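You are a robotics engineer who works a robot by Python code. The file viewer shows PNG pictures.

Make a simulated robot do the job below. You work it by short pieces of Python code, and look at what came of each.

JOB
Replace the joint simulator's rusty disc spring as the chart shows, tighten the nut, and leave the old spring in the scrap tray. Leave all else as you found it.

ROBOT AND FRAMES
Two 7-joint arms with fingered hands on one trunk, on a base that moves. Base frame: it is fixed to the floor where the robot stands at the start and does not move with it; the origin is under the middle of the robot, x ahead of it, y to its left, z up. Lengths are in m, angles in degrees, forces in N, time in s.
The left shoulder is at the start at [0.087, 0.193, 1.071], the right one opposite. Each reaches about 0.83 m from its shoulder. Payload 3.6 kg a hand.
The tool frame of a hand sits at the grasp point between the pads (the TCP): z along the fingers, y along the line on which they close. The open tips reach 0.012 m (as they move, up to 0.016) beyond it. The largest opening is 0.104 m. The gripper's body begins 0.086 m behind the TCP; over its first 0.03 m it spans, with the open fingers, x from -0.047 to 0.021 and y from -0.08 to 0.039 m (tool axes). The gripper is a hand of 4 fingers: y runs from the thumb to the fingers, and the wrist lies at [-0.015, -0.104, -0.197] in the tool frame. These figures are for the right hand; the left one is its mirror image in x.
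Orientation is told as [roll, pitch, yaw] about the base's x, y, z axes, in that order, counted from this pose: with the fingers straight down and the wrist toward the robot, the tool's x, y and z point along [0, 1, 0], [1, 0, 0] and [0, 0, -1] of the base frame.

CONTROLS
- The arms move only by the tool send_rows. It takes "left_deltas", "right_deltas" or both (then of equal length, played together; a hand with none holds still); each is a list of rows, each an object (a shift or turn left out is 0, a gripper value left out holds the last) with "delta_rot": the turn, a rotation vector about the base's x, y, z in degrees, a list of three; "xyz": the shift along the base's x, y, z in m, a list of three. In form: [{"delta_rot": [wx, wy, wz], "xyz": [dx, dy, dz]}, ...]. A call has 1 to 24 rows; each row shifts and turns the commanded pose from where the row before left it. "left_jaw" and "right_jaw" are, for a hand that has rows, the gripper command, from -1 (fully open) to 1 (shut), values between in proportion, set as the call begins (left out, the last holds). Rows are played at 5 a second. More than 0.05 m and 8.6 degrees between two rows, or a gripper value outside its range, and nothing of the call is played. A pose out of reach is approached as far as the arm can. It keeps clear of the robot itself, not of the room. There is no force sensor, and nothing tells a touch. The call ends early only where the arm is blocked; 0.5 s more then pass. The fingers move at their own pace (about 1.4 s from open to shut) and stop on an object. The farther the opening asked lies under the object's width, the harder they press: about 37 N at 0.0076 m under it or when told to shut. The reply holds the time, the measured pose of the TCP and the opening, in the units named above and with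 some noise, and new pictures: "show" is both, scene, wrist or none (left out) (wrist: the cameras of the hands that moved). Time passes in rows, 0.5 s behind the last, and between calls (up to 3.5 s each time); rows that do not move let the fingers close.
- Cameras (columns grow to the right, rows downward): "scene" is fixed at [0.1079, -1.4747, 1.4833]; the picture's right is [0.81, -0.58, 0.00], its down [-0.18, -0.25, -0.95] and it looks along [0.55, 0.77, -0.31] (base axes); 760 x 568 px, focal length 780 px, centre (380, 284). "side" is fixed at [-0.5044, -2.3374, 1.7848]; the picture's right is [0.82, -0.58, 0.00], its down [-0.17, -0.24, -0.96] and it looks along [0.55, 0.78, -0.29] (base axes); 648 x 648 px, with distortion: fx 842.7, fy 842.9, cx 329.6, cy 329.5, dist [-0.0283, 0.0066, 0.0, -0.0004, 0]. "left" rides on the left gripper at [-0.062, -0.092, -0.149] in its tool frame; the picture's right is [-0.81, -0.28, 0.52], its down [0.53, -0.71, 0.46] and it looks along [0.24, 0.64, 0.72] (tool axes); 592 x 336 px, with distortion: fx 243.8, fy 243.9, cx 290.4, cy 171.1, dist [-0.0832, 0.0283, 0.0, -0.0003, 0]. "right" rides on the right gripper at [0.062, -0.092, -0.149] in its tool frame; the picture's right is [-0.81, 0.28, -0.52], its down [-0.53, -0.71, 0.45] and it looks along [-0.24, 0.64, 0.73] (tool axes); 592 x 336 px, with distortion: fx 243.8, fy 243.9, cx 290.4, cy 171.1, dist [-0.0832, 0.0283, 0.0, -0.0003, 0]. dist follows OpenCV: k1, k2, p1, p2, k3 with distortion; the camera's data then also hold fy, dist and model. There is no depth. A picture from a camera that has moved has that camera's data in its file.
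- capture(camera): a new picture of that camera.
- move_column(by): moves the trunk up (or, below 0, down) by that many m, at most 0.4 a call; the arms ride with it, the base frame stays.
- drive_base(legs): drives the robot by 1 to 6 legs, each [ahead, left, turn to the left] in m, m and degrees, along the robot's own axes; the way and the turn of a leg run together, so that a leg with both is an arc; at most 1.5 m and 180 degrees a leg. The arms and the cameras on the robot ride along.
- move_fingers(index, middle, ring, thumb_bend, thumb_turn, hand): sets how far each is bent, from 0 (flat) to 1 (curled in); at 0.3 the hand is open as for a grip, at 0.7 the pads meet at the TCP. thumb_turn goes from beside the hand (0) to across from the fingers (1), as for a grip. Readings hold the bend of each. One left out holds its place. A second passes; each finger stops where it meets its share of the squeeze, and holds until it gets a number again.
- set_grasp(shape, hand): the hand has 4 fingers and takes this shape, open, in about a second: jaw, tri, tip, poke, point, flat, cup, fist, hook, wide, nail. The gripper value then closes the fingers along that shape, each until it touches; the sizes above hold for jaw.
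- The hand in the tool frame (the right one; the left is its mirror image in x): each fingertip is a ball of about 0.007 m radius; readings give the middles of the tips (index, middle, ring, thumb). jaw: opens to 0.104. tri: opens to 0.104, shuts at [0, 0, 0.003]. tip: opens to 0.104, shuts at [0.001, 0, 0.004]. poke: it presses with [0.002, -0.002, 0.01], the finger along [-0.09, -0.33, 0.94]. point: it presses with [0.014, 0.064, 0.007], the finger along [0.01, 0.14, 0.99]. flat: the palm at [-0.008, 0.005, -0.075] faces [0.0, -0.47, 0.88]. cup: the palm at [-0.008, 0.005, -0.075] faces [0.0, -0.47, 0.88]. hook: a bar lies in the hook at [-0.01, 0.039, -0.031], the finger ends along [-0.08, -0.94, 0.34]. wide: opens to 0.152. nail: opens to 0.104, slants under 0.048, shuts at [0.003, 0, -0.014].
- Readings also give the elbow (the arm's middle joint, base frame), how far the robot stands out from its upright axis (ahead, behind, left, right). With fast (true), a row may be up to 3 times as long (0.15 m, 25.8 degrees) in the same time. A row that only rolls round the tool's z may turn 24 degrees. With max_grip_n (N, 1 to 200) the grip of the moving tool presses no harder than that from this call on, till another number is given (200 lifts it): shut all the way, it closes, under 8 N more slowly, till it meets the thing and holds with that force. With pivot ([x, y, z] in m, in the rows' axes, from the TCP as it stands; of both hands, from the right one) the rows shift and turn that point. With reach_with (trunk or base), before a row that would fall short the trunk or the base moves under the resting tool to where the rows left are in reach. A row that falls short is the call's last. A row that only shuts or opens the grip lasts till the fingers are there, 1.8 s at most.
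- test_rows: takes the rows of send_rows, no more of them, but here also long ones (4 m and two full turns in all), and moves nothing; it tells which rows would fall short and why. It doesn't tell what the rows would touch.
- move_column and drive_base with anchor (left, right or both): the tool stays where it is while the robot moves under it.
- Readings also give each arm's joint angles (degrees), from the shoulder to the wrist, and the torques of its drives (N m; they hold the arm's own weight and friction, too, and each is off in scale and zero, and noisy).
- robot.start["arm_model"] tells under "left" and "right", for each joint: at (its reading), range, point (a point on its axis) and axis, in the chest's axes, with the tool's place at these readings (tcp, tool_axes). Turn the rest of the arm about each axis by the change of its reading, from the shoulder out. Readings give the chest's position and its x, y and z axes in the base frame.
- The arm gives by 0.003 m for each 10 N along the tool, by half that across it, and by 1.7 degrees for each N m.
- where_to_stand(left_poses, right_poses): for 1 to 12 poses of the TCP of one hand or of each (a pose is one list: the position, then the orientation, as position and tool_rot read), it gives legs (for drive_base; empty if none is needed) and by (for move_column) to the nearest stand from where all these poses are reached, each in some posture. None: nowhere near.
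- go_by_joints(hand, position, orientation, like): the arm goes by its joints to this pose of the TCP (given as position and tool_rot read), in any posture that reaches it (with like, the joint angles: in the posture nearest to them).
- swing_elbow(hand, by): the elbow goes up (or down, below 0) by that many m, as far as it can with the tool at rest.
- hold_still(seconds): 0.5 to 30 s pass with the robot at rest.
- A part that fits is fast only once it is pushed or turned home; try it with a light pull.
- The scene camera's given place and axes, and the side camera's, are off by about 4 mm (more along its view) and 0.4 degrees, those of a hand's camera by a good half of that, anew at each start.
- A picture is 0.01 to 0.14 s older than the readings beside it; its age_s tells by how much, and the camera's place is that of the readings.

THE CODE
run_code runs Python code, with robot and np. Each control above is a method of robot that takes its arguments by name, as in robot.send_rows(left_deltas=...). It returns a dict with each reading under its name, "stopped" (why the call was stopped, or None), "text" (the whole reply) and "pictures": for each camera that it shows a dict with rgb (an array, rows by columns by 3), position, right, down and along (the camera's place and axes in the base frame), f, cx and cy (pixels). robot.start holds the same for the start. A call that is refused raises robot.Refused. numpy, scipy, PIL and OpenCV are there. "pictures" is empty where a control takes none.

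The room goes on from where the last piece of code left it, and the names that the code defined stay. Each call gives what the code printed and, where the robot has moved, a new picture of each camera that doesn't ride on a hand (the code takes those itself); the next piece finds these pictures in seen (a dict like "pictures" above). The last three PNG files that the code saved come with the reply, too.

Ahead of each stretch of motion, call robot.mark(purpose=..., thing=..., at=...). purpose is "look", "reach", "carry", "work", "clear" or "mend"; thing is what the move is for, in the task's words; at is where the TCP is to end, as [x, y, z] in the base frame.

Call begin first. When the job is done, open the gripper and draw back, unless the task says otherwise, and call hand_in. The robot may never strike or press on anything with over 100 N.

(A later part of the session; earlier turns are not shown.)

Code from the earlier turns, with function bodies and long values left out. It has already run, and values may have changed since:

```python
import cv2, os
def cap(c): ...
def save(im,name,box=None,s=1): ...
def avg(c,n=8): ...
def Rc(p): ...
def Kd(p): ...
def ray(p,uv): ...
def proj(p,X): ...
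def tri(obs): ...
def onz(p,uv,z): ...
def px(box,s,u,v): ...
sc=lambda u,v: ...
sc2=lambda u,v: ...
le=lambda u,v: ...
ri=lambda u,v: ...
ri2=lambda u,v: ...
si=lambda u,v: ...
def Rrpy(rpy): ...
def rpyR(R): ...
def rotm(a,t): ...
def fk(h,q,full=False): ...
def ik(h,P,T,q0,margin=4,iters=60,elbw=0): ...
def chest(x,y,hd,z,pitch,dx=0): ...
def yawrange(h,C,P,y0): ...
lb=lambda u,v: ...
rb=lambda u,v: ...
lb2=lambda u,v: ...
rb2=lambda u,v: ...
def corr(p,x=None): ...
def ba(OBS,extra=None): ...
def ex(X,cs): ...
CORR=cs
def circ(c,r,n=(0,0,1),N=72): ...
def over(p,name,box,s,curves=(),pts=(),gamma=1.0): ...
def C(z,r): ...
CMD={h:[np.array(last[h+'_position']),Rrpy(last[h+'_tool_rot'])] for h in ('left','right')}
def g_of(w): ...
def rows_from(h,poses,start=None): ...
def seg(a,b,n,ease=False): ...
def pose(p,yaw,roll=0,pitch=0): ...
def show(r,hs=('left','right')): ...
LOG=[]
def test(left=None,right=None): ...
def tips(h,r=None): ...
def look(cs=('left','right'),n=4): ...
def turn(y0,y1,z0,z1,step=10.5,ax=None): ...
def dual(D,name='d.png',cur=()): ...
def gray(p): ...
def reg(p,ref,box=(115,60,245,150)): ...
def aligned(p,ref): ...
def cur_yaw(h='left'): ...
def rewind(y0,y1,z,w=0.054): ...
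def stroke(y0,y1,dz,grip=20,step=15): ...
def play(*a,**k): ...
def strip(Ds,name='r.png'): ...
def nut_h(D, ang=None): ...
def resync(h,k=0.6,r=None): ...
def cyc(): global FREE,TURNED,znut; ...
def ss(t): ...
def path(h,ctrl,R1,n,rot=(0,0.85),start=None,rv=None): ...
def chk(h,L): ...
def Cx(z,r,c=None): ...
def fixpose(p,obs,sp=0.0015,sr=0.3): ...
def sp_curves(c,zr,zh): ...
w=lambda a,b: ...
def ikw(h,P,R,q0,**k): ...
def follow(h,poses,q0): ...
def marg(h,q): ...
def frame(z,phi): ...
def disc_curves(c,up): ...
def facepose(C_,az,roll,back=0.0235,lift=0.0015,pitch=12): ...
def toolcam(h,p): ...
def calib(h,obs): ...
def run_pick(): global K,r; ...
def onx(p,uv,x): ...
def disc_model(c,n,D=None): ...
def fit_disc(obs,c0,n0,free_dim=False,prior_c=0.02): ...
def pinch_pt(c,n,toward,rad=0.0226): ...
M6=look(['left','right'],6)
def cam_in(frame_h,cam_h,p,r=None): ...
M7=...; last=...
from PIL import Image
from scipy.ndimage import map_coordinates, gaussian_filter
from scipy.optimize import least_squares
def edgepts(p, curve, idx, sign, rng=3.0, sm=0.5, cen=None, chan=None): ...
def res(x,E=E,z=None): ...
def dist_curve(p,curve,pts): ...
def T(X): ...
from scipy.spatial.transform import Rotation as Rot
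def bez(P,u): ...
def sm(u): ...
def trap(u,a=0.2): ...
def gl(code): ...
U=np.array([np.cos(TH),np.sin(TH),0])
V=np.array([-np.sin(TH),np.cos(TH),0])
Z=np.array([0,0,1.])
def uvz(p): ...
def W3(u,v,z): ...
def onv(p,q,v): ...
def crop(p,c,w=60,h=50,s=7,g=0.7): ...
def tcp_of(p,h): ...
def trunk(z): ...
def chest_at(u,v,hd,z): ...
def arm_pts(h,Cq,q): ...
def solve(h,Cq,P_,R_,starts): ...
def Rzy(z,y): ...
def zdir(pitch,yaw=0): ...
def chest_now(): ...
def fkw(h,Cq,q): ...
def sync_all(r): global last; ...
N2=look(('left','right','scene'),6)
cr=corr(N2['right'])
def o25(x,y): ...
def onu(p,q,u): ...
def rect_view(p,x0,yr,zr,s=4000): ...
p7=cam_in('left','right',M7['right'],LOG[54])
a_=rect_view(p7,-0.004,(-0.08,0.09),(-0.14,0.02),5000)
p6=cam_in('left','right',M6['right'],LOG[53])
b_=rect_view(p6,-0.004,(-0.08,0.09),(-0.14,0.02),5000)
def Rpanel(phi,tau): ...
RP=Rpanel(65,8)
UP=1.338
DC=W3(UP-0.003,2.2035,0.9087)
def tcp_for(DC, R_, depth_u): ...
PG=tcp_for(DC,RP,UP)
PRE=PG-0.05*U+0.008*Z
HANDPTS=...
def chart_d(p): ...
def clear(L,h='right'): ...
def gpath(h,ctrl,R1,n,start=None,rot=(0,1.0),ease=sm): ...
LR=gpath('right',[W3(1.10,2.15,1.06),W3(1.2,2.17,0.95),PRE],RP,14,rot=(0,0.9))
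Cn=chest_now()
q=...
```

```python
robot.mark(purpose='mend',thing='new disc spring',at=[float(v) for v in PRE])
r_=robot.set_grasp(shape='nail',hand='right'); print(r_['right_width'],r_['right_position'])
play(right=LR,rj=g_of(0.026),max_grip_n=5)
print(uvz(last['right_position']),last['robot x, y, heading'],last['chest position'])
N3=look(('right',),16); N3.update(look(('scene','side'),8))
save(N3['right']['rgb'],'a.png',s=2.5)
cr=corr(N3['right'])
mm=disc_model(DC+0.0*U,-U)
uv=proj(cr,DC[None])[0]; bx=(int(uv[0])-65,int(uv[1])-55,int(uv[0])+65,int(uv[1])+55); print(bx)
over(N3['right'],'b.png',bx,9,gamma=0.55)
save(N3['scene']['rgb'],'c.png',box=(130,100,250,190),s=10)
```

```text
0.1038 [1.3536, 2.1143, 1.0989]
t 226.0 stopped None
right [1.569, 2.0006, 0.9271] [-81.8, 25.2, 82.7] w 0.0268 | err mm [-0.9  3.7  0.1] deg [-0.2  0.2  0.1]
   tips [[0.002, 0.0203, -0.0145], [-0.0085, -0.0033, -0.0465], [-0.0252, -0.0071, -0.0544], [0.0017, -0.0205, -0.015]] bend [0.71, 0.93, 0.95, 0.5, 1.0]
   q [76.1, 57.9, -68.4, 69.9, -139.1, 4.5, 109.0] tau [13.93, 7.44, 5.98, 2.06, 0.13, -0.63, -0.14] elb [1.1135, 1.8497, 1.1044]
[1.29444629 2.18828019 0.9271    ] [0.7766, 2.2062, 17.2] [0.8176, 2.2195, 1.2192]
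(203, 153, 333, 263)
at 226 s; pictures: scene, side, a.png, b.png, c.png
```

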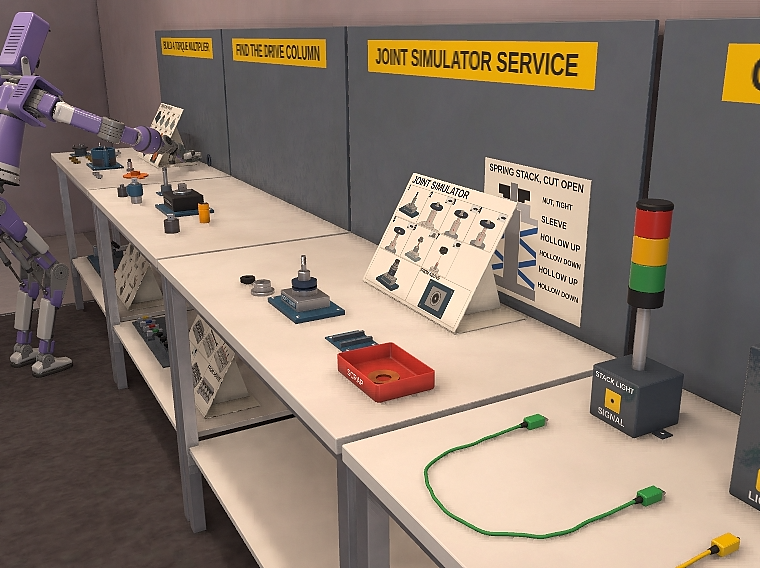

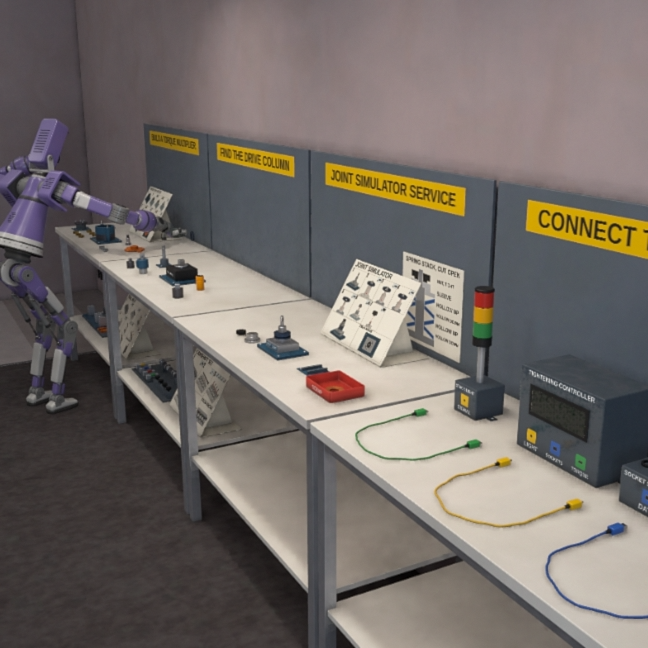

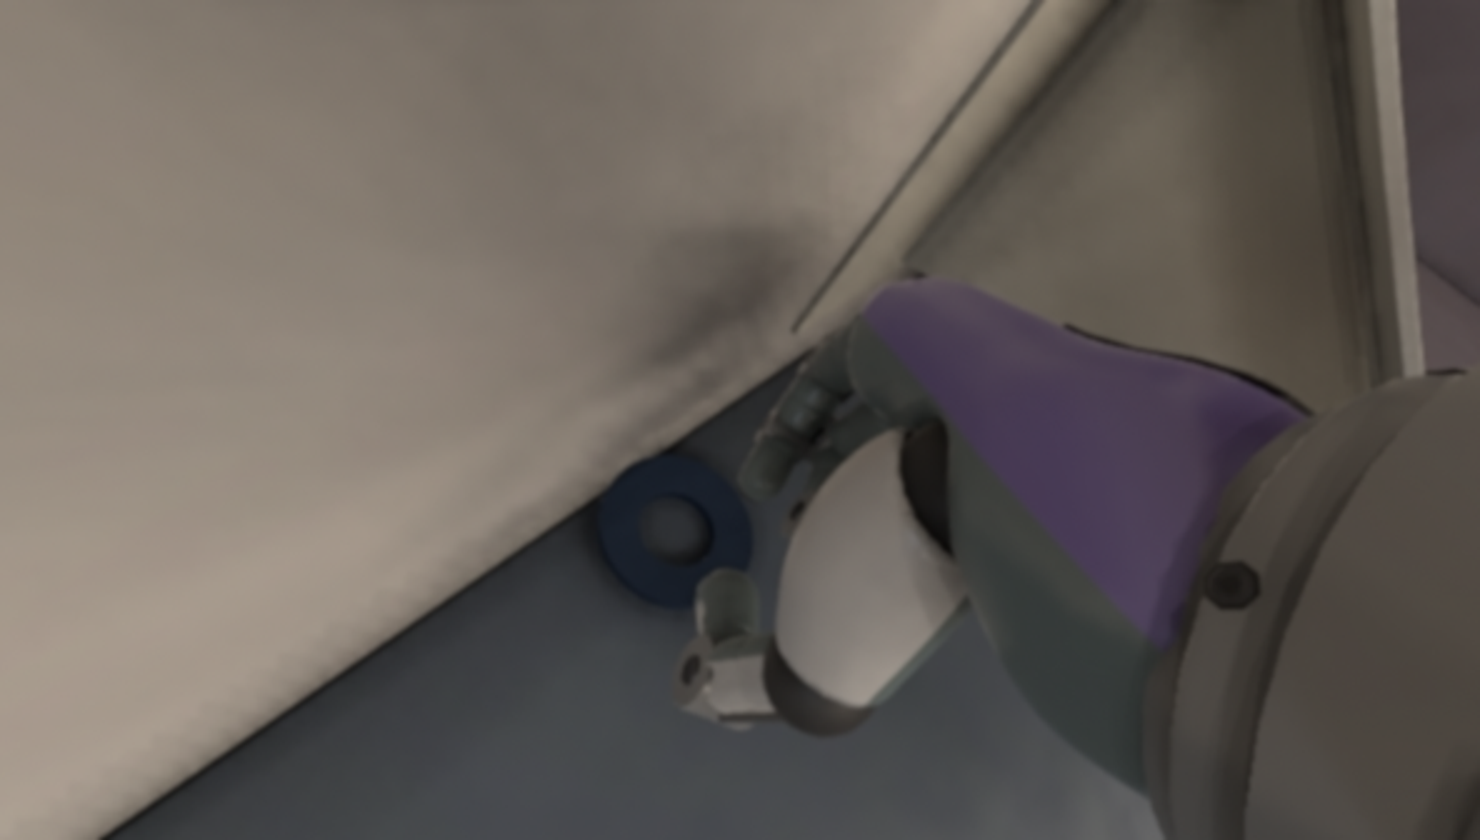

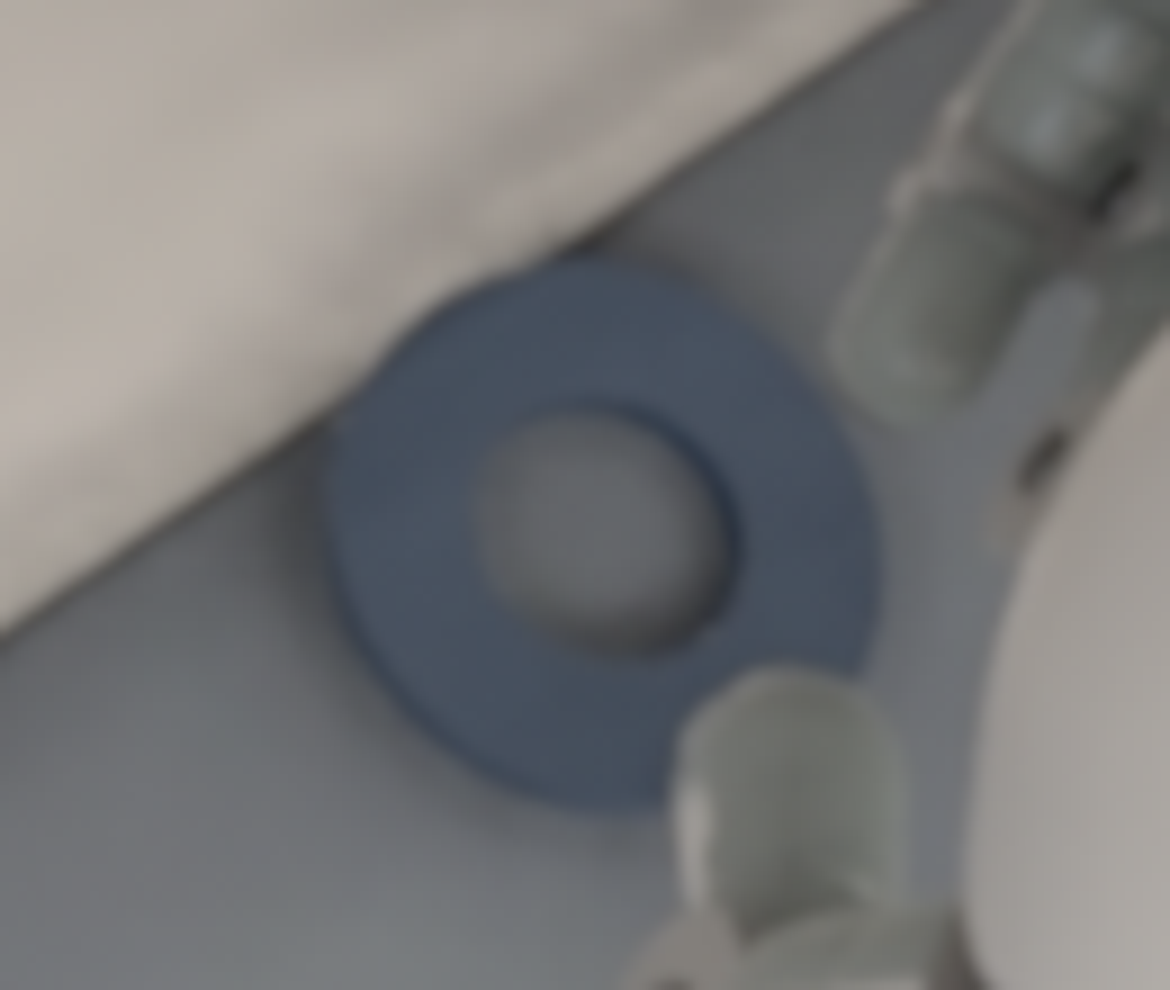

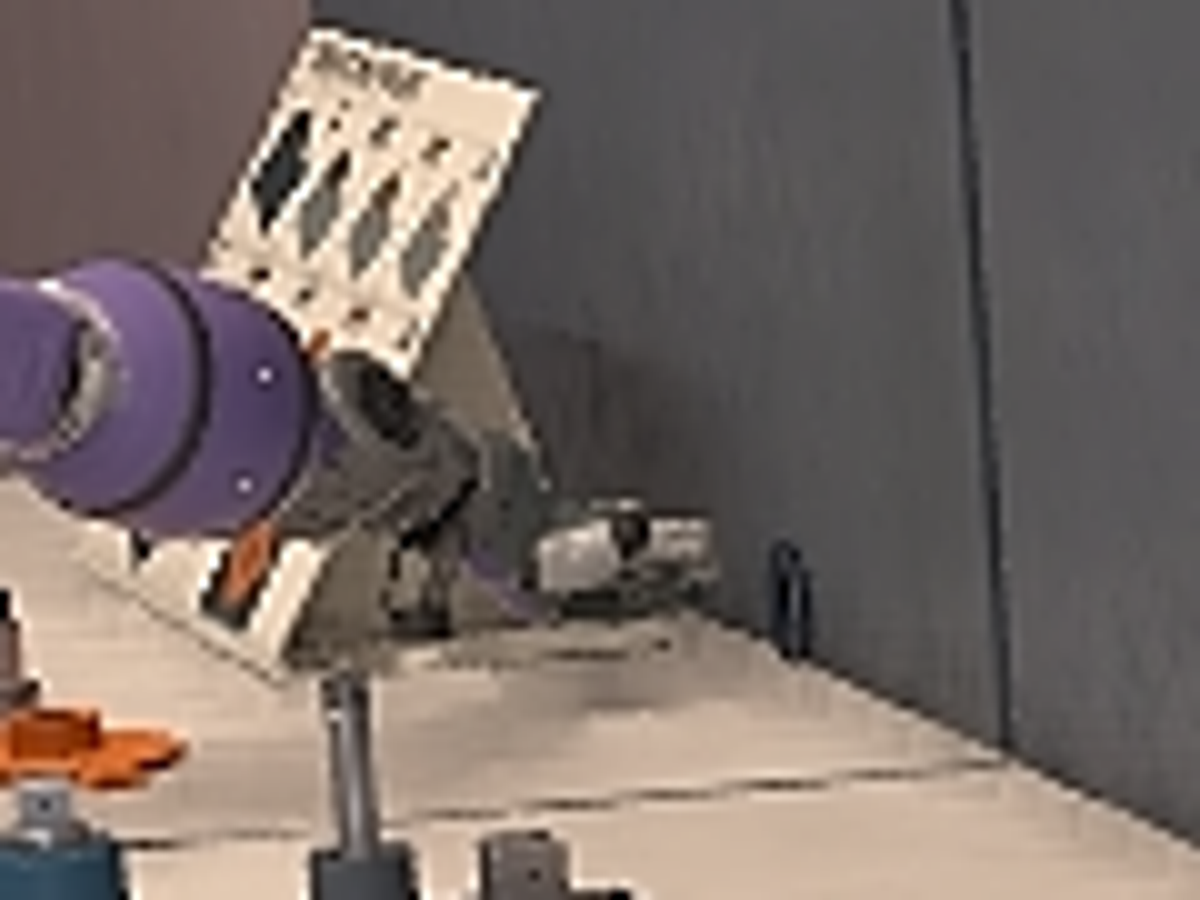

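```python
def blue(p):
    a=p['rgb'].astype(float); return (a[...,2]-a[...,0])
def sil(p,c,n,box,ss=8):
    mm=disc_model(c,n); w,h=(box[2]-box[0])*ss,(box[3]-box[1])*ss
    def poly(k): return np.round(((proj(p,mm[k])-[box[0],box[1]]+.5)*ss-.5)*16).astype(np.int32)
    out=np.zeros((h,w),np.uint8); hull=cv2.convexHull(np.vstack([poly('oc'),poly('oh')])); cv2.fillConvexPoly(out,hull,255,cv2.LINE_AA,4)
    a=np.zeros((h,w),np.uint8); b=a.copy(); cv2.fillPoly(a,[poly('ic')],255,cv2.LINE_AA,4); cv2.fillPoly(b,[poly('ih')],255,cv2.LINE_AA,4)
    m=out/255.*(1-np.minimum(a,b)/255.)
    return m.reshape(h//ss,ss,w//ss,ss).mean((1,3))
box3=(228,172,312,252); box2=(120,114,170,164)
B3=blue(N3['right'])[box3[1]:box3[3],box3[0]:box3[2]]; B2=blue(N2['right'])[box2[1]:box2[3],box2[0]:box2[2]]
def norm8(a): a=(a-a.min())/(a.max()-a.min()); return (a*255).astype(np.uint8)
Image.fromarray(np.hstack([cv2.resize(norm8(B3),(800,800),interpolation=cv2.INTER_CUBIC),cv2.resize(norm8(B2),(800,800),interpolation=cv2.INTER_CUBIC)])).save('a.png')
print(np.round(B3[::6,::6]).astype(int))
cr3=corr(N3['right']); cr2=corr(N2['right'])
for q in ((110,836),(400,638),(560,521),(720,415),(800,357)): print(np.round(uvz(onz(cr3,o25(*q),0.88)),4))
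print('foot corner',np.round(uvz(onz(cr3,o25(794,331),0.881)),4), uvz(cr3['position']))
```

```text
[[-20 -19 -18 -18 -15 -15 -16 -17  -8   3   3   3   2  -7]
 [-21 -19 -17 -15 -15 -16 -12  -2   2   3   3   2   1  -1]
 [-20 -19 -16 -16 -12   8  16  16  12   5   3   3  -2  -2]
 [-18 -17 -16  -5  16  17  17  17  17  17  10   2  -1  -3]
 [-18 -16  -7  16  17  17  17  17  17  17  17   8   1  -1]
 [-16  -3  11  16  17  10   6   6   9  16  16  16   6   6]
 [  1   3  13  17  17   6   5   6   5   9  16  16   9   6]
 [  4   3  13  17  17   6   5   6   5   4  16  16  12   6]
 [  5   4   9  17  17  13   3   3   3   5  16  16  11   7]
 [  6   4   5  16  17  17  15   9  10  15   9  12   8   7]
 [  6   5   5   7  17  17  16  16  15  -1  -3  -3   1   7]
 [  6   6   6   6   8  15  16  16  13  -2  -2  -2  -2   7]
 [  5   6   6   6   7   6   8  10   7  -5  -2  -2  -2   7]
 [  6   5   6   6   6   7   7   7   6  -5  -3  -2  -2   6]]
[1.3583 2.0376 0.88  ]
[1.3616 2.1133 0.88  ]
[1.3537 2.1783 0.88  ]
[1.3606 2.2792 0.88  ]
[1.3553 2.3469 0.88  ]
foot corner [1.3035 2.294  0.881 ] [1.13850897 2.08566822 0.93087628]
at 226 s; pictures: a.png
```

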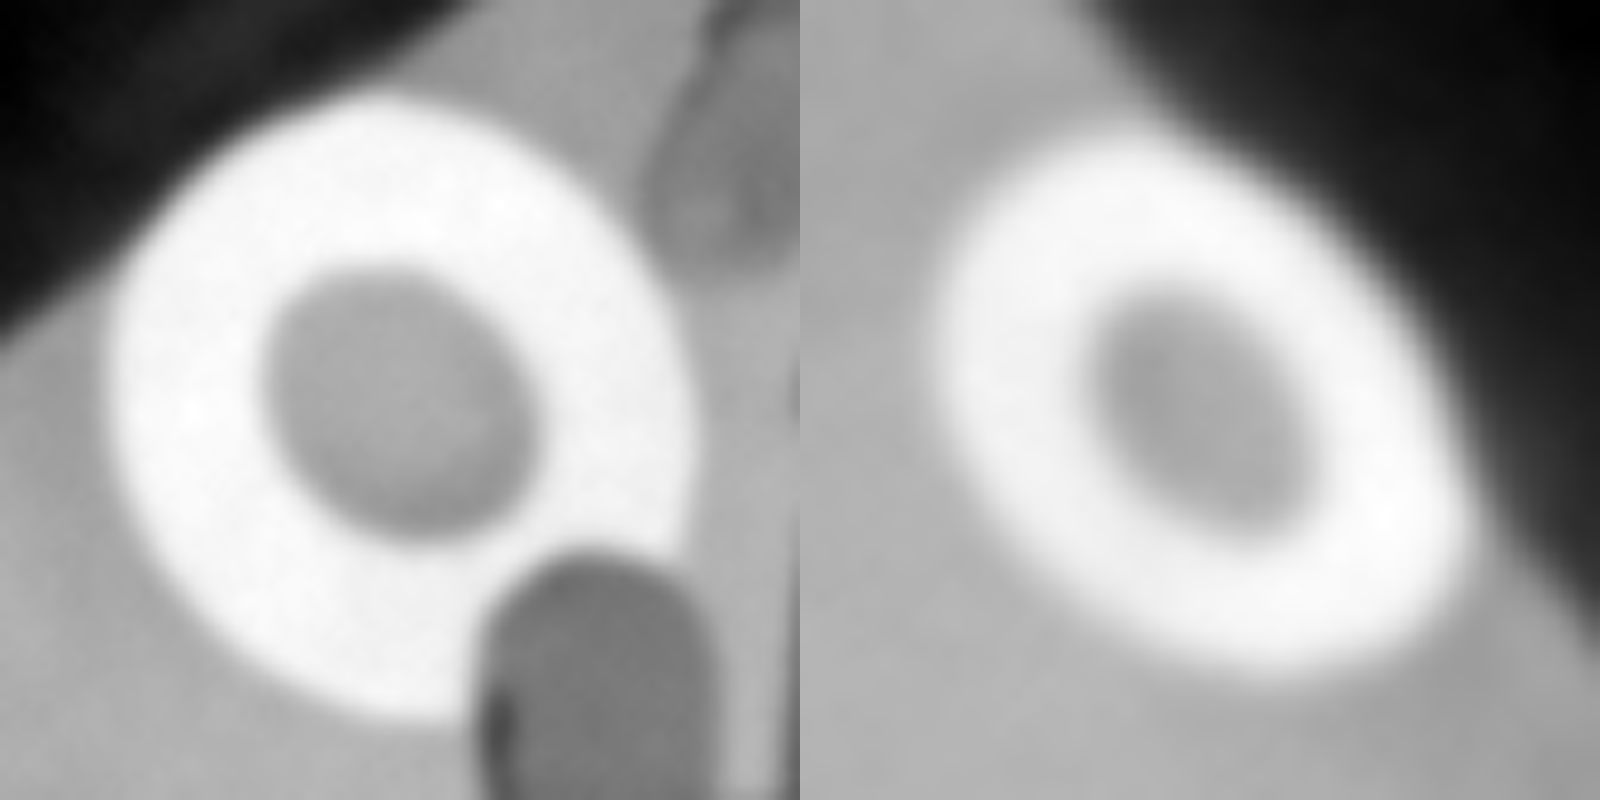

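```python
print(CORR)
print('foot',tri([(cr2,o25(495,398)),(cr3,o25(794,331))]), uvz(tri([(cr2,o25(495,398)),(cr3,o25(794,331))])[0]))
def half_edges(Bimg,cen,angs,r_in,r_mid,r_out):
    # half-level crossings along rays from the hole's centre: returns hole and outer edge points
    hi_,ho_=[],[]
    for a in angs:
        d=np.array([np.cos(a),np.sin(a)]); s=np.arange(0,r_out,0.05); q=cen+s[:,None]*d
        v=map_coordinates(Bimg,[q[:,1],q[:,0]],order=1,mode='nearest'); g=np.gradient(gaussian_filter(v,8))
        k1=np.argmax(g*(s>r_in)*(s<r_mid)); k2=np.argmin(g*(s>s[k1]))
        hi_.append(q[k1]); ho_.append(q[k2])
    return np.array(hi_),np.array(ho_)
BB3=gaussian_filter(blue(N3['right']),0.6); BB2=gaussian_filter(blue(N2['right']),0.5)
an=np.radians(np.arange(0,360,6))
hi3,ho3=half_edges(BB3,np.array([228+42.,172+40.]),an,6,22,37)
keep=~(((np.degrees(an)>22)&(np.degrees(an)<82))|((np.degrees(an)>305)&(np.degrees(an)<330))); ho3=ho3[keep]
hi2,ho2=half_edges(BB2,np.array([120+24.8,114+25.5]),an,2,11,22)
def sres(p,c,n,hi_,ho_,D_=None):
    mm=disc_model(c,n) if D_ is None else disc_model(c,n,D_)
    ro=np.minimum(dist_curve(p,mm['oc'],ho_),dist_curve(p,mm['oh'],ho_))
    ri_=np.maximum(dist_curve(p,mm['ic'],hi_),dist_curve(p,mm['ih'],hi_))
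    return ro,ri_
def fit1(p,hi_,ho_,sg,c0_):
    def f_(x):
        n=sg*(U+x[3]*V+x[4]*Z); n/=np.linalg.norm(n); ro,ri_=sres(p,W3(*x[:3]),n,hi_,ho_); return np.r_[ro-x[5],ri_+x[5],x[5]/0.3]
    s=least_squares(f_,list(c0_)+[0,0,0],x_scale=[1e-3]*3+[.02,.02,.3],loss='soft_l1',f_scale=0.3); return s
for nm,p,hi_,ho_ in (('v3',cr3,hi3,ho3),('v2',cr2,hi2,ho2)):
    for sg in (-1,1):
        s_=fit1(p,hi_,ho_,sg,(1.335,2.2035,0.909)); print(nm,'convex to me' if sg<0 else 'hollow to me',np.round(s_.x,4),round(np.std(s_.fun),3))
```

```text
{'scene': array([ 0.00089598,  0.00136247, -0.00345203, -0.00035657, -0.00064154, -0.00544619]), 'side': array([-0.00046987,  0.00011156, -0.00001257, -0.00063629,  0.00131273, -0.0003655 ]), 'left': array([-0.00059071,  0.00008825,  0.00139374,  0.00153781, -0.00267761, -0.00210297]), 'right': array([ 0.00030905,  0.00053863, -0.00187086,  0.00125121, -0.00151449, -0.00208271]), 'none': array([0., 0., 0., 0., 0., 0.]), 'tleft': array([-0.00130772, -0.00090073,  0.00085514,  0.0000445 , -0.00126315, -0.00232582]), 'tright': array([-0.00146055, -0.00174066, -0.0012834 , -0.00302815,  0.00210586, -0.00237266])}
foot (array([1.57474089, 2.08961746, 0.88444041]), [array([-0.9,  0.1]), array([ 0.5, -1.5])]) [1.28851895 2.27728543 0.88444041]
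v3 convex to me [ 1.3296  2.1998  0.9126  0.1356 -0.0185  0.0351] 0.761
v3 hollow to me [ 1.3258  2.1974  0.9131  0.0154  0.0009 -0.0844] 0.326
v2 convex to me [ 1.3345  2.2033  0.9057  0.0134 -0.0882  0.0322] 0.708
v2 hollow to me [ 1.3252  2.202   0.9143  0.0128 -0.0005 -0.0207] 0.289
at 226 s; pictures: none, as the robot has not moved
```

```python
pt3=corr(toolcam('right',N3['right']))
Pn=np.array(last['right_position']); Rn=Rrpy(last['right_tool_rot'])
def fit_tool(p,hi_,ho_,c0_,n0):
    e1=np.cross(n0,[0,1,0]); e1/=np.linalg.norm(e1); e2=np.cross(n0,e1)
    def nn(x): n=n0+x[3]*e1+x[4]*e2; return n/np.linalg.norm(n)
    def f_(x):
        ro,ri_=sres(p,x[:3],nn(x),hi_,ho_); return np.r_[ro-x[5],ri_+x[5],x[5]/0.3]
    s=least_squares(f_,list(c0_)+[0,0,0],x_scale=[1e-3]*3+[.02,.02,.3],loss='soft_l1',f_scale=0.3); return s.x[:3],nn(s.x),np.std(s.fun),s.x[5]
ct,nt,sd,off=fit_tool(pt3,hi3,ho3,Rn.T@(W3(1.3258,2.1974,0.9131)-Pn),Rn.T@U)
print(ct,nt,sd,off,'world',uvz(Pn+Rn@ct),uvz(Rn@nt))
ft=np.array(last['right_fingertips'])
balls=[circ(f,0.007,n=(f-np.array(pt3['position']))/np.linalg.norm(f-np.array(pt3['position']))) for f in ft[[0,3]]]
over(toolcam('right',N3['right']),'a.png',(220,150,340,280),9,curves=list(disc_model(ct,nt).values())+balls,gamma=0.55)
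# the bench/panel corner line in this view, for a bench at the spring's foot
zb=(Pn+Rn@ct)[2]-0.0287
for q in ((110,836),(400,638),(720,415),(800,357)):
    r0=ray(pt3,o25(*q)); d=Rn@np.asarray(r0[1] if isinstance(r0,tuple) else r0).ravel(); o=Pn+Rn@np.array(pt3['position']); print(np.round(uvz(o+d*(zb-o[2])/d[2]),4))
```

```text
[0.00724356 0.01697933 0.03092966] [-0.14376016  0.01739195  0.98945972] 0.32393692309830935 -0.08108588219571318 world [1.32398999 2.1988158  0.90939178] [ 0.99978532  0.01972268 -0.00635119]
[1.3379 2.0431 0.8807]
[1.3405 2.1123 0.8807]
[1.339  2.2637 0.8807]
[1.334  2.3255 0.8807]
at 226 s; pictures: a.png
```

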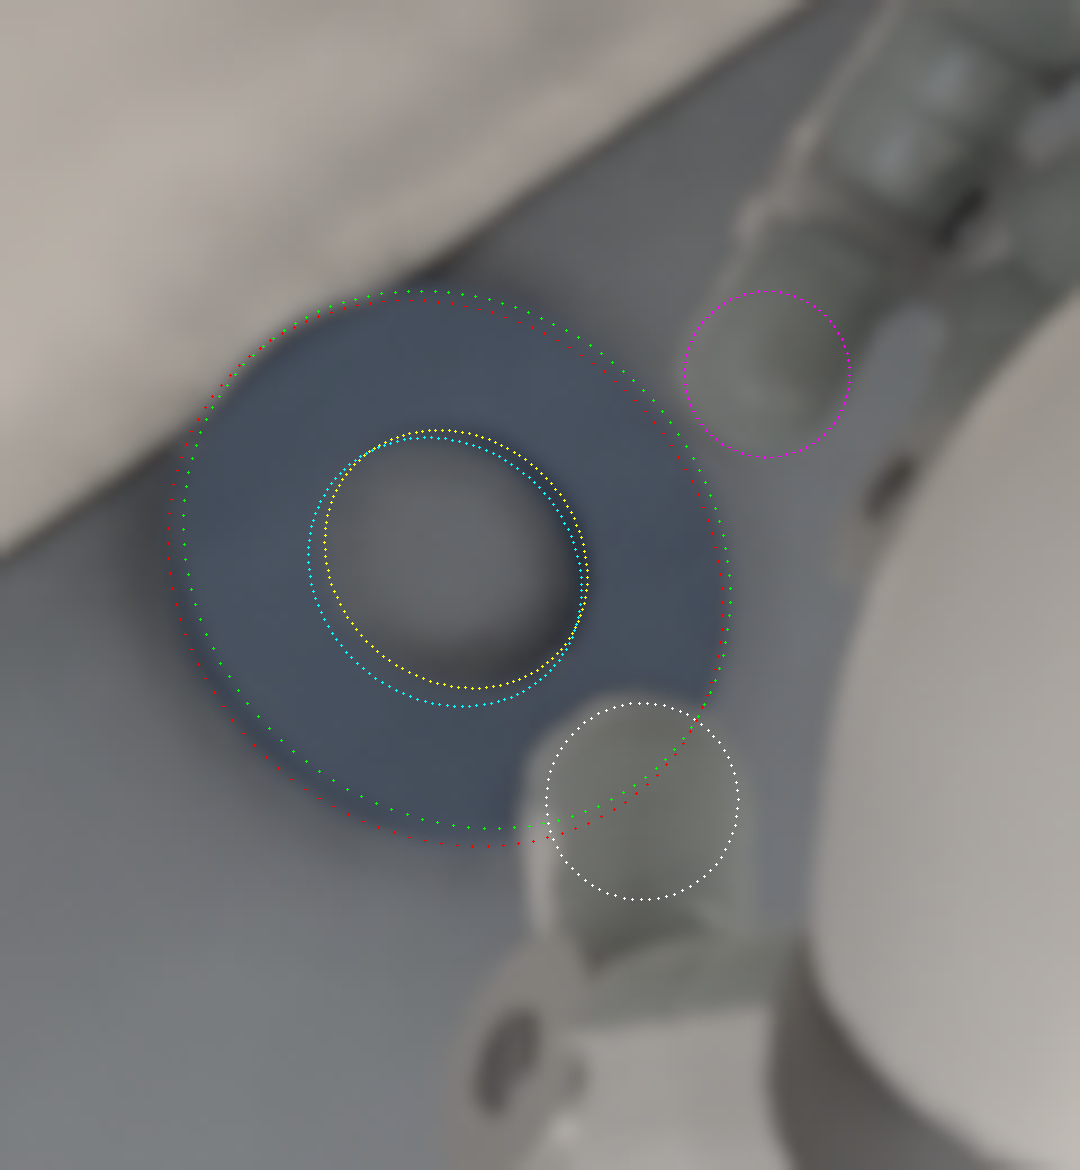

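```python
CT=np.array([0.002,0.0225,-0.0122])
dU=Rn.T@U
mv=Rn@(ct-CT)-0.0125*U; print(uvz(mv))
tg=CMD['right'][0]+mv
robot.mark(purpose='mend',thing='new disc spring',at=[float(v) for v in tg])
play(right=seg(CMD['right'],[tg,RP],5,True),rj=g_of(0.022))
N4=look(('right',),16); pt4=corr(toolcam('right',N4['right']))
Pn4=np.array(last['right_position']); Rn4=Rrpy(last['right_tool_rot'])
cg=Rn4.T@(Pn+Rn@ct-Pn4); print('expected',cg)
ft=np.array(last['right_fingertips'])
def balls_of(p,ft): return [circ(f,0.007,n=(f-np.array(p['position']))/np.linalg.norm(f-np.array(p['position']))) for f in ft]
over(toolcam('right',N4['right']),'a.png',(230,150,350,280),9,curves=list(disc_model(cg,nt).values())+balls_of(pt4,ft[[0,3]]),gamma=0.55)
Image.fromarray(cv2.resize(norm8(blue(N4['right'])[150:280,230:350]),(1080,1170),interpolation=cv2.INTER_CUBIC)).save('b.png')
```

```text
[ 0.02947487 -0.00967776 -0.0079115 ]
t 227.5 stopped None
right [1.5993, 1.9863, 0.9191] [-81.8, 25.2, 82.7] w 0.0213 | err mm [ 1.5  2.9 -0. ] deg [-0.2  0.2  0.1]
   tips [[0.0031, 0.0181, -0.0133], [-0.0085, -0.0033, -0.0465], [-0.0252, -0.0071, -0.0544], [0.002, -0.0195, -0.0149]] bend [0.72, 0.93, 0.95, 0.5, 1.0]
   q [91.2, 53.4, -93.5, 56.0, -132.5, -6.7, 115.1] tau [15.37, 4.9, 4.87, -0.05, 0.26, -0.59, 0.03] elb [1.1408, 1.8736, 1.1281]
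expected [ 0.0002697   0.02292361 -0.00227592]
at 227 s; pictures: scene, side, a.png, b.png
```

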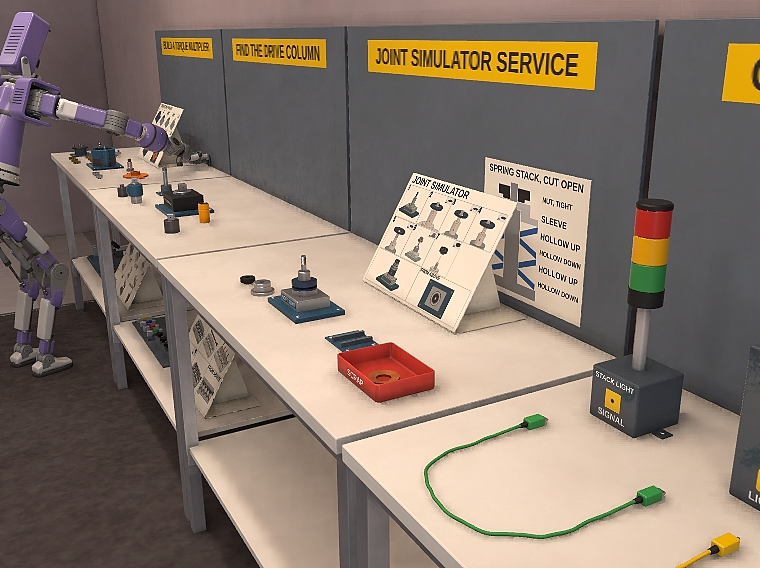

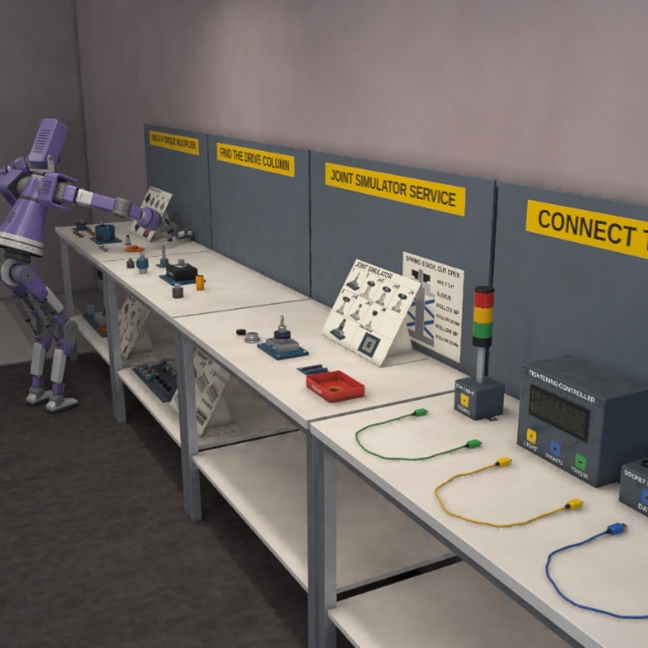

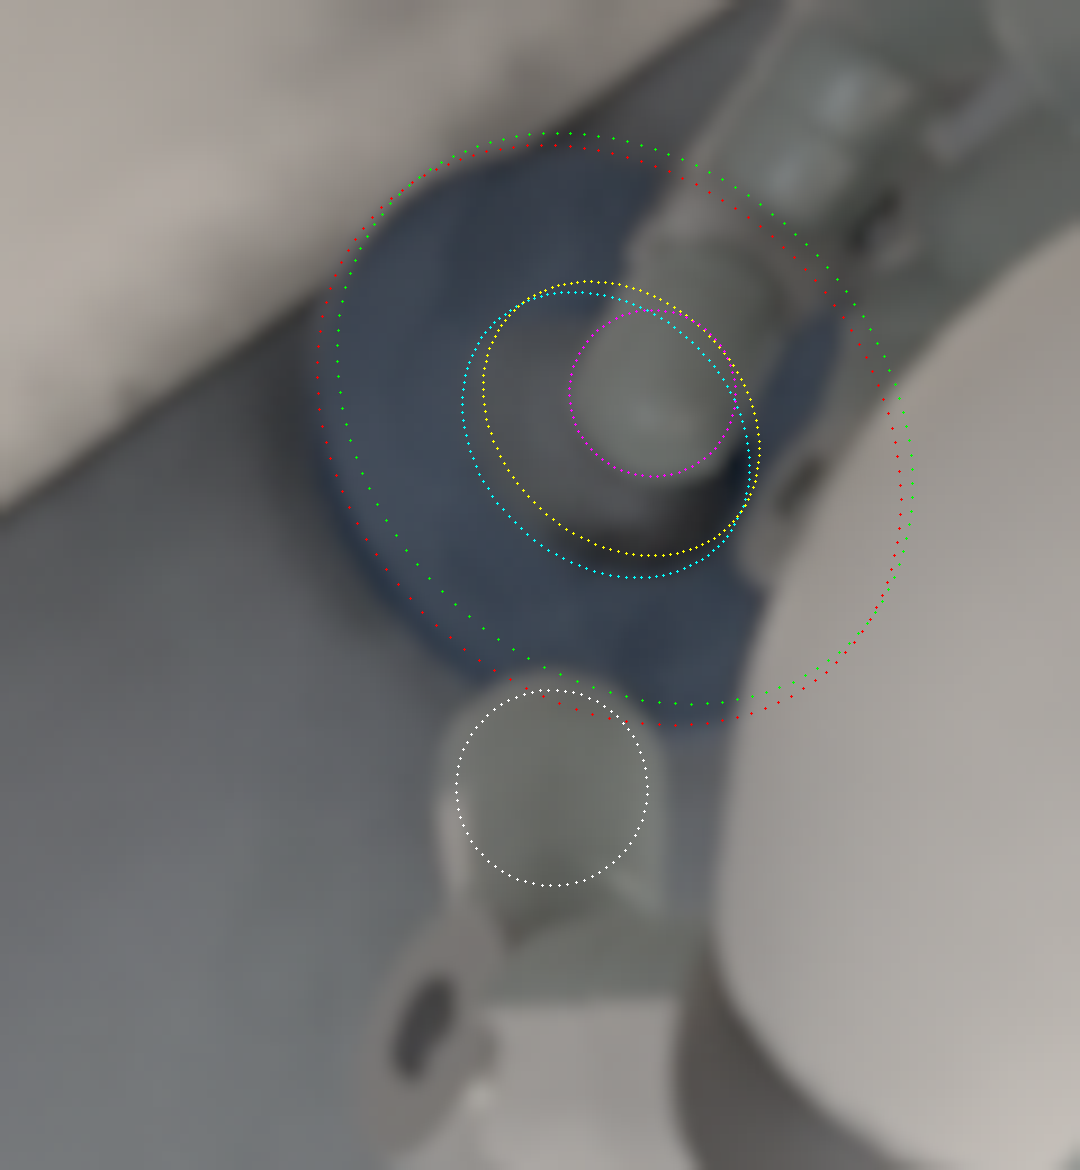

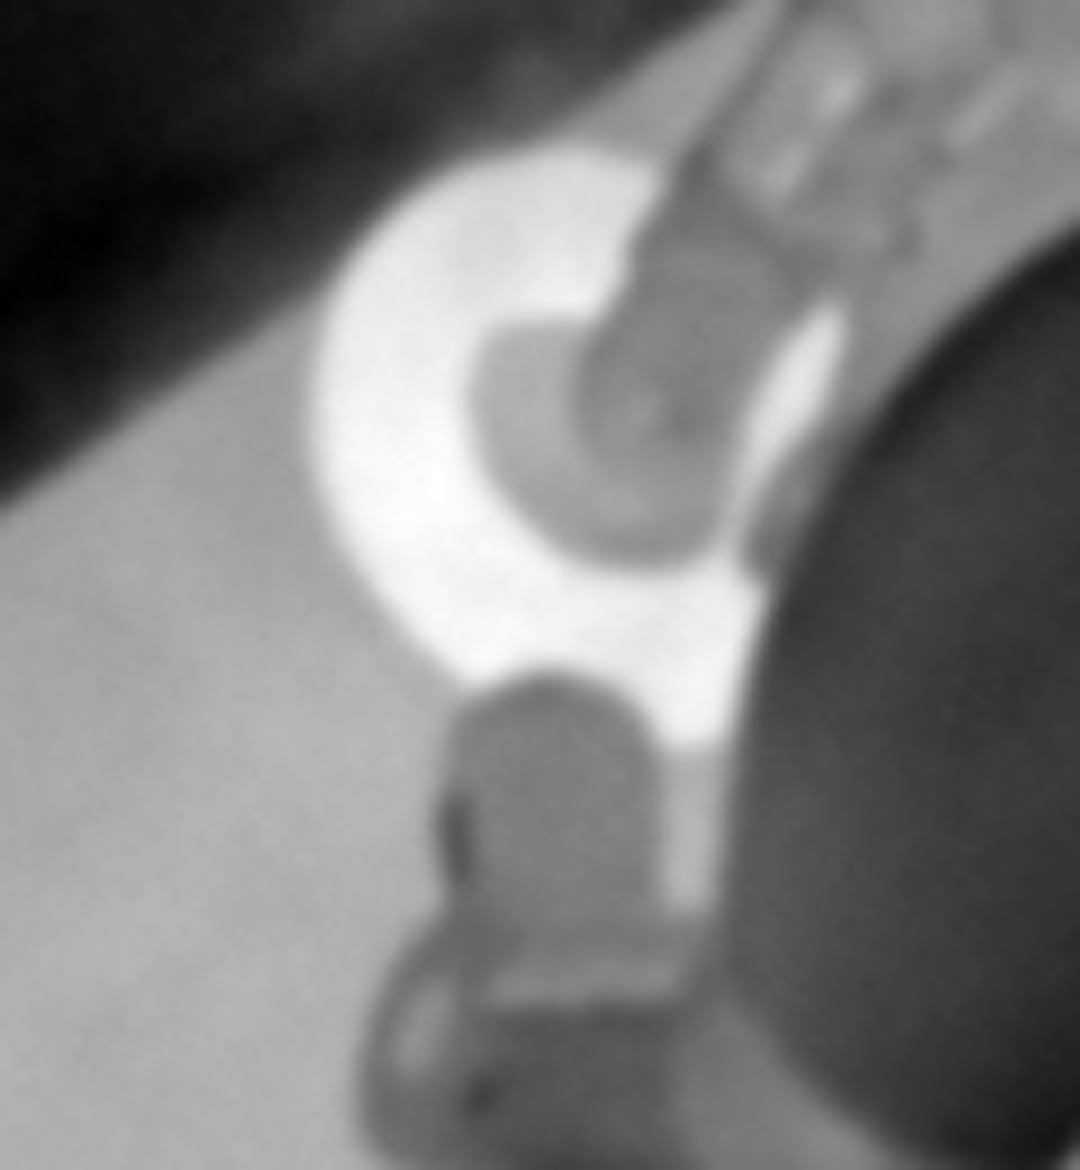

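```python
def arc_edges(Bimg,p,curve,sel,sign,rng=4):
    uv=proj(p,curve)[:-1]; c=uv.mean(0); out=[]; N_=len(uv)
    for i in range(N_):
        if not sel(uv[i]): continue
        t=uv[(i+1)%N_]-uv[i-1]; t/=np.linalg.norm(t); nn=np.array([t[1],-t[0]]); nn*=np.sign(nn@(uv[i]-c))
        s=np.arange(-rng,rng,.05); q=uv[i]+s[:,None]*nn
        v=map_coordinates(Bimg,[q[:,1],q[:,0]],order=1,mode='nearest'); g=np.gradient(gaussian_filter(v,8))*sign
        out.append(q[np.argmax(g)])
    return np.array(out)
BB4=gaussian_filter(blue(N4['right']),0.6); mm=disc_model(cg,nt)
def z9(q): return (q-[230,150]+.5)*9
ho4=arc_edges(BB4,pt4,mm['oc'],lambda q:(z9(q)[0]<630 and z9(q)[1]<640) or (670<z9(q)[0]<700 and z9(q)[1]>600),-1)
hi4=arc_edges(BB4,pt4,mm['ic'],lambda q:(z9(q)[0]<570) or (z9(q)[0]<690 and z9(q)[1]>520),+1)
c4,n4,sd,off=fit_tool(pt4,hi4,ho4,cg,nt); print(c4,n4,sd,off)
def f_(x):
    ro,ri_=sres(pt4,x[:3],nt,hi4,ho4); return np.r_[ro,ri_]
s_=least_squares(f_,cg,x_scale=1e-3,loss='soft_l1',f_scale=0.3); print('fixed normal',s_.x,np.std(s_.fun))
c4b=s_.x
over(toolcam('right',N4['right']),'a.png',(230,150,350,280),9,curves=list(disc_model(c4b,nt).values())+balls_of(pt4,ft[[0,3]]),gamma=0.55)
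```

```text
[-0.00016756  0.02231015  0.00007312] [-0.14701245  0.03552137  0.98849662] 0.4868337425228568 -0.08882972041233356
fixed normal [-0.00006047  0.02200844 -0.00008632] 0.4922694361159544
at 227 s; pictures: a.png
```

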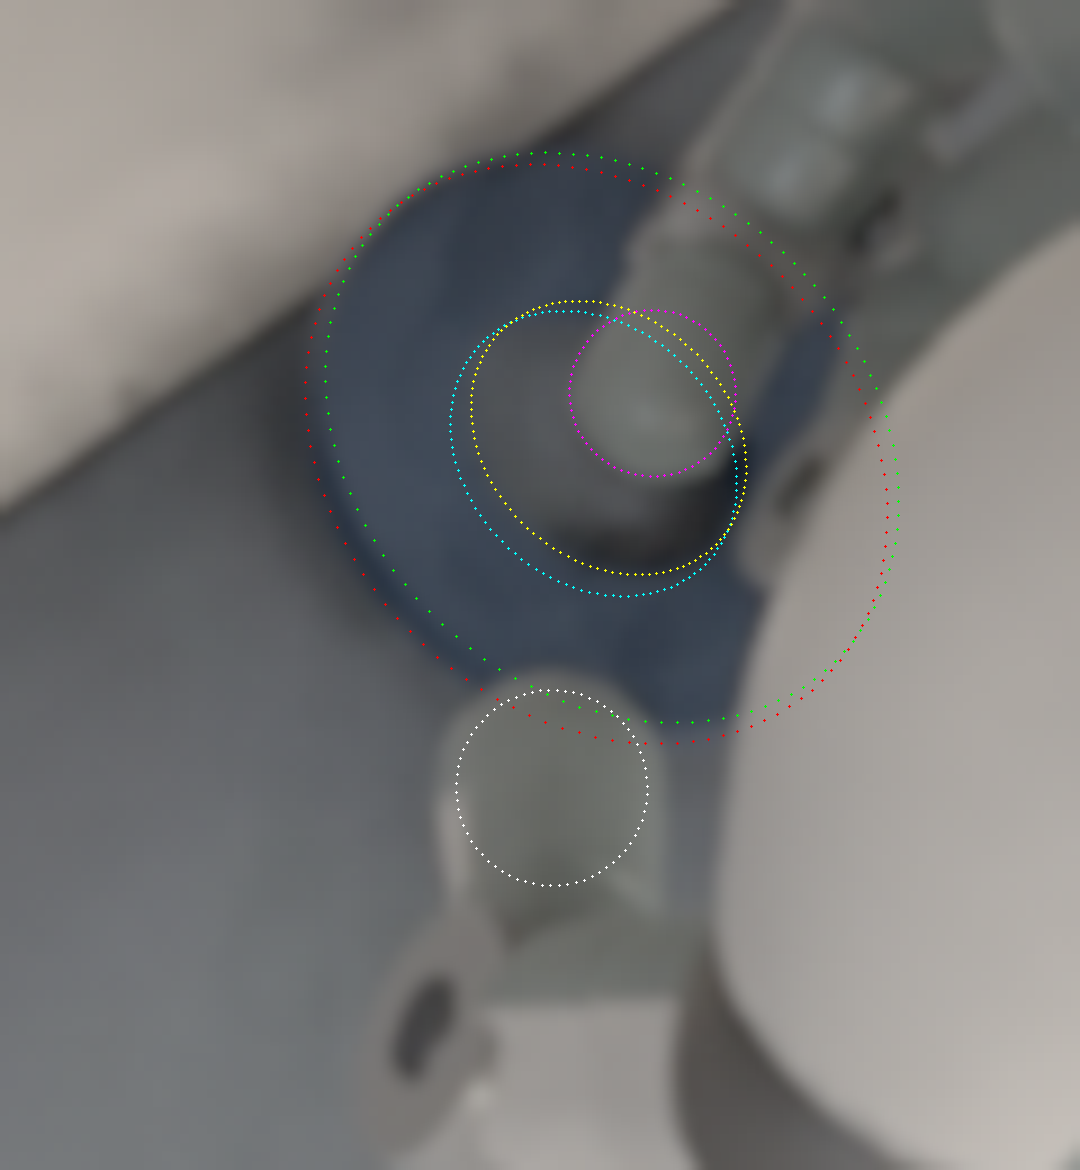

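```python
CT=np.array([0.0023,0.0227,-0.0118])
mv=Rn4@(c4b-CT); print(uvz(mv))
tg=CMD['right'][0]+mv
robot.mark(purpose='mend',thing='new disc spring',at=[float(v) for v in tg])
play(right=seg(CMD['right'],[tg,RP],4,True))
N5=look(('right',),8); ft5=np.array(last['right_fingertips'])
play(right=[[tg,RP]],rj=1,max_grip_n=5)
N6=look(('right',),12); ft=np.array(last['right_fingertips'])
cv_=list(disc_model(CT,nt).values())
over(toolcam('right',N5['right']),'a.png',(230,140,350,270),8,curves=cv_+balls_of(pt4,ft5[[0,3]]),gamma=0.55)
over(toolcam('right',N6['right']),'b.png',(230,140,350,270),8,curves=cv_+balls_of(pt4,ft[[0,3]]),gamma=0.55)
```

```text
[ 0.01193171 -0.00030068  0.00089673]
t 228.6 stopped None
right [1.6089, 1.9813, 0.9198] [-81.8, 25.2, 82.7] w 0.0213 | err mm [-0.7 -0.3 -0.2] deg [-0.2  0.2  0.1]
   tips [[0.0031, 0.0181, -0.0133], [-0.0085, -0.0033, -0.0465], [-0.0252, -0.0071, -0.0544], [0.002, -0.0195, -0.0149]] bend [0.72, 0.93, 0.95, 0.5, 1.0]
   q [95.4, 50.8, -101.7, 50.4, -133.2, -10.4, 121.0] tau [16.05, 3.77, 4.44, -1.16, 0.26, -0.57, -0.07] elb [1.1525, 1.8861, 1.1327]
t 231.8 stopped None
right [1.6088, 1.981, 0.9201] [-81.8, 25.2, 82.8] w 0.0002 | err mm [-0.8 -0.6  0.1] deg [-0.2  0.2  0.2]
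   tips [[0.0052, 0.0016, -0.014], [-0.0077, -0.0046, -0.055], [-0.0249, -0.0066, -0.0614], [0.003, -0.0087, -0.0154]] bend [0.77, 0.98, 1.0, 0.5, 1.0]
   q [95.6, 50.7, -102.1, 50.3, -133.2, -10.6, 121.3] tau [15.96, 3.89, 4.55, -1.06, 0.25, -0.46, -0.05] elb [1.1525, 1.8861, 1.1327]
at 232 s; pictures: scene, side, a.png, b.png
```

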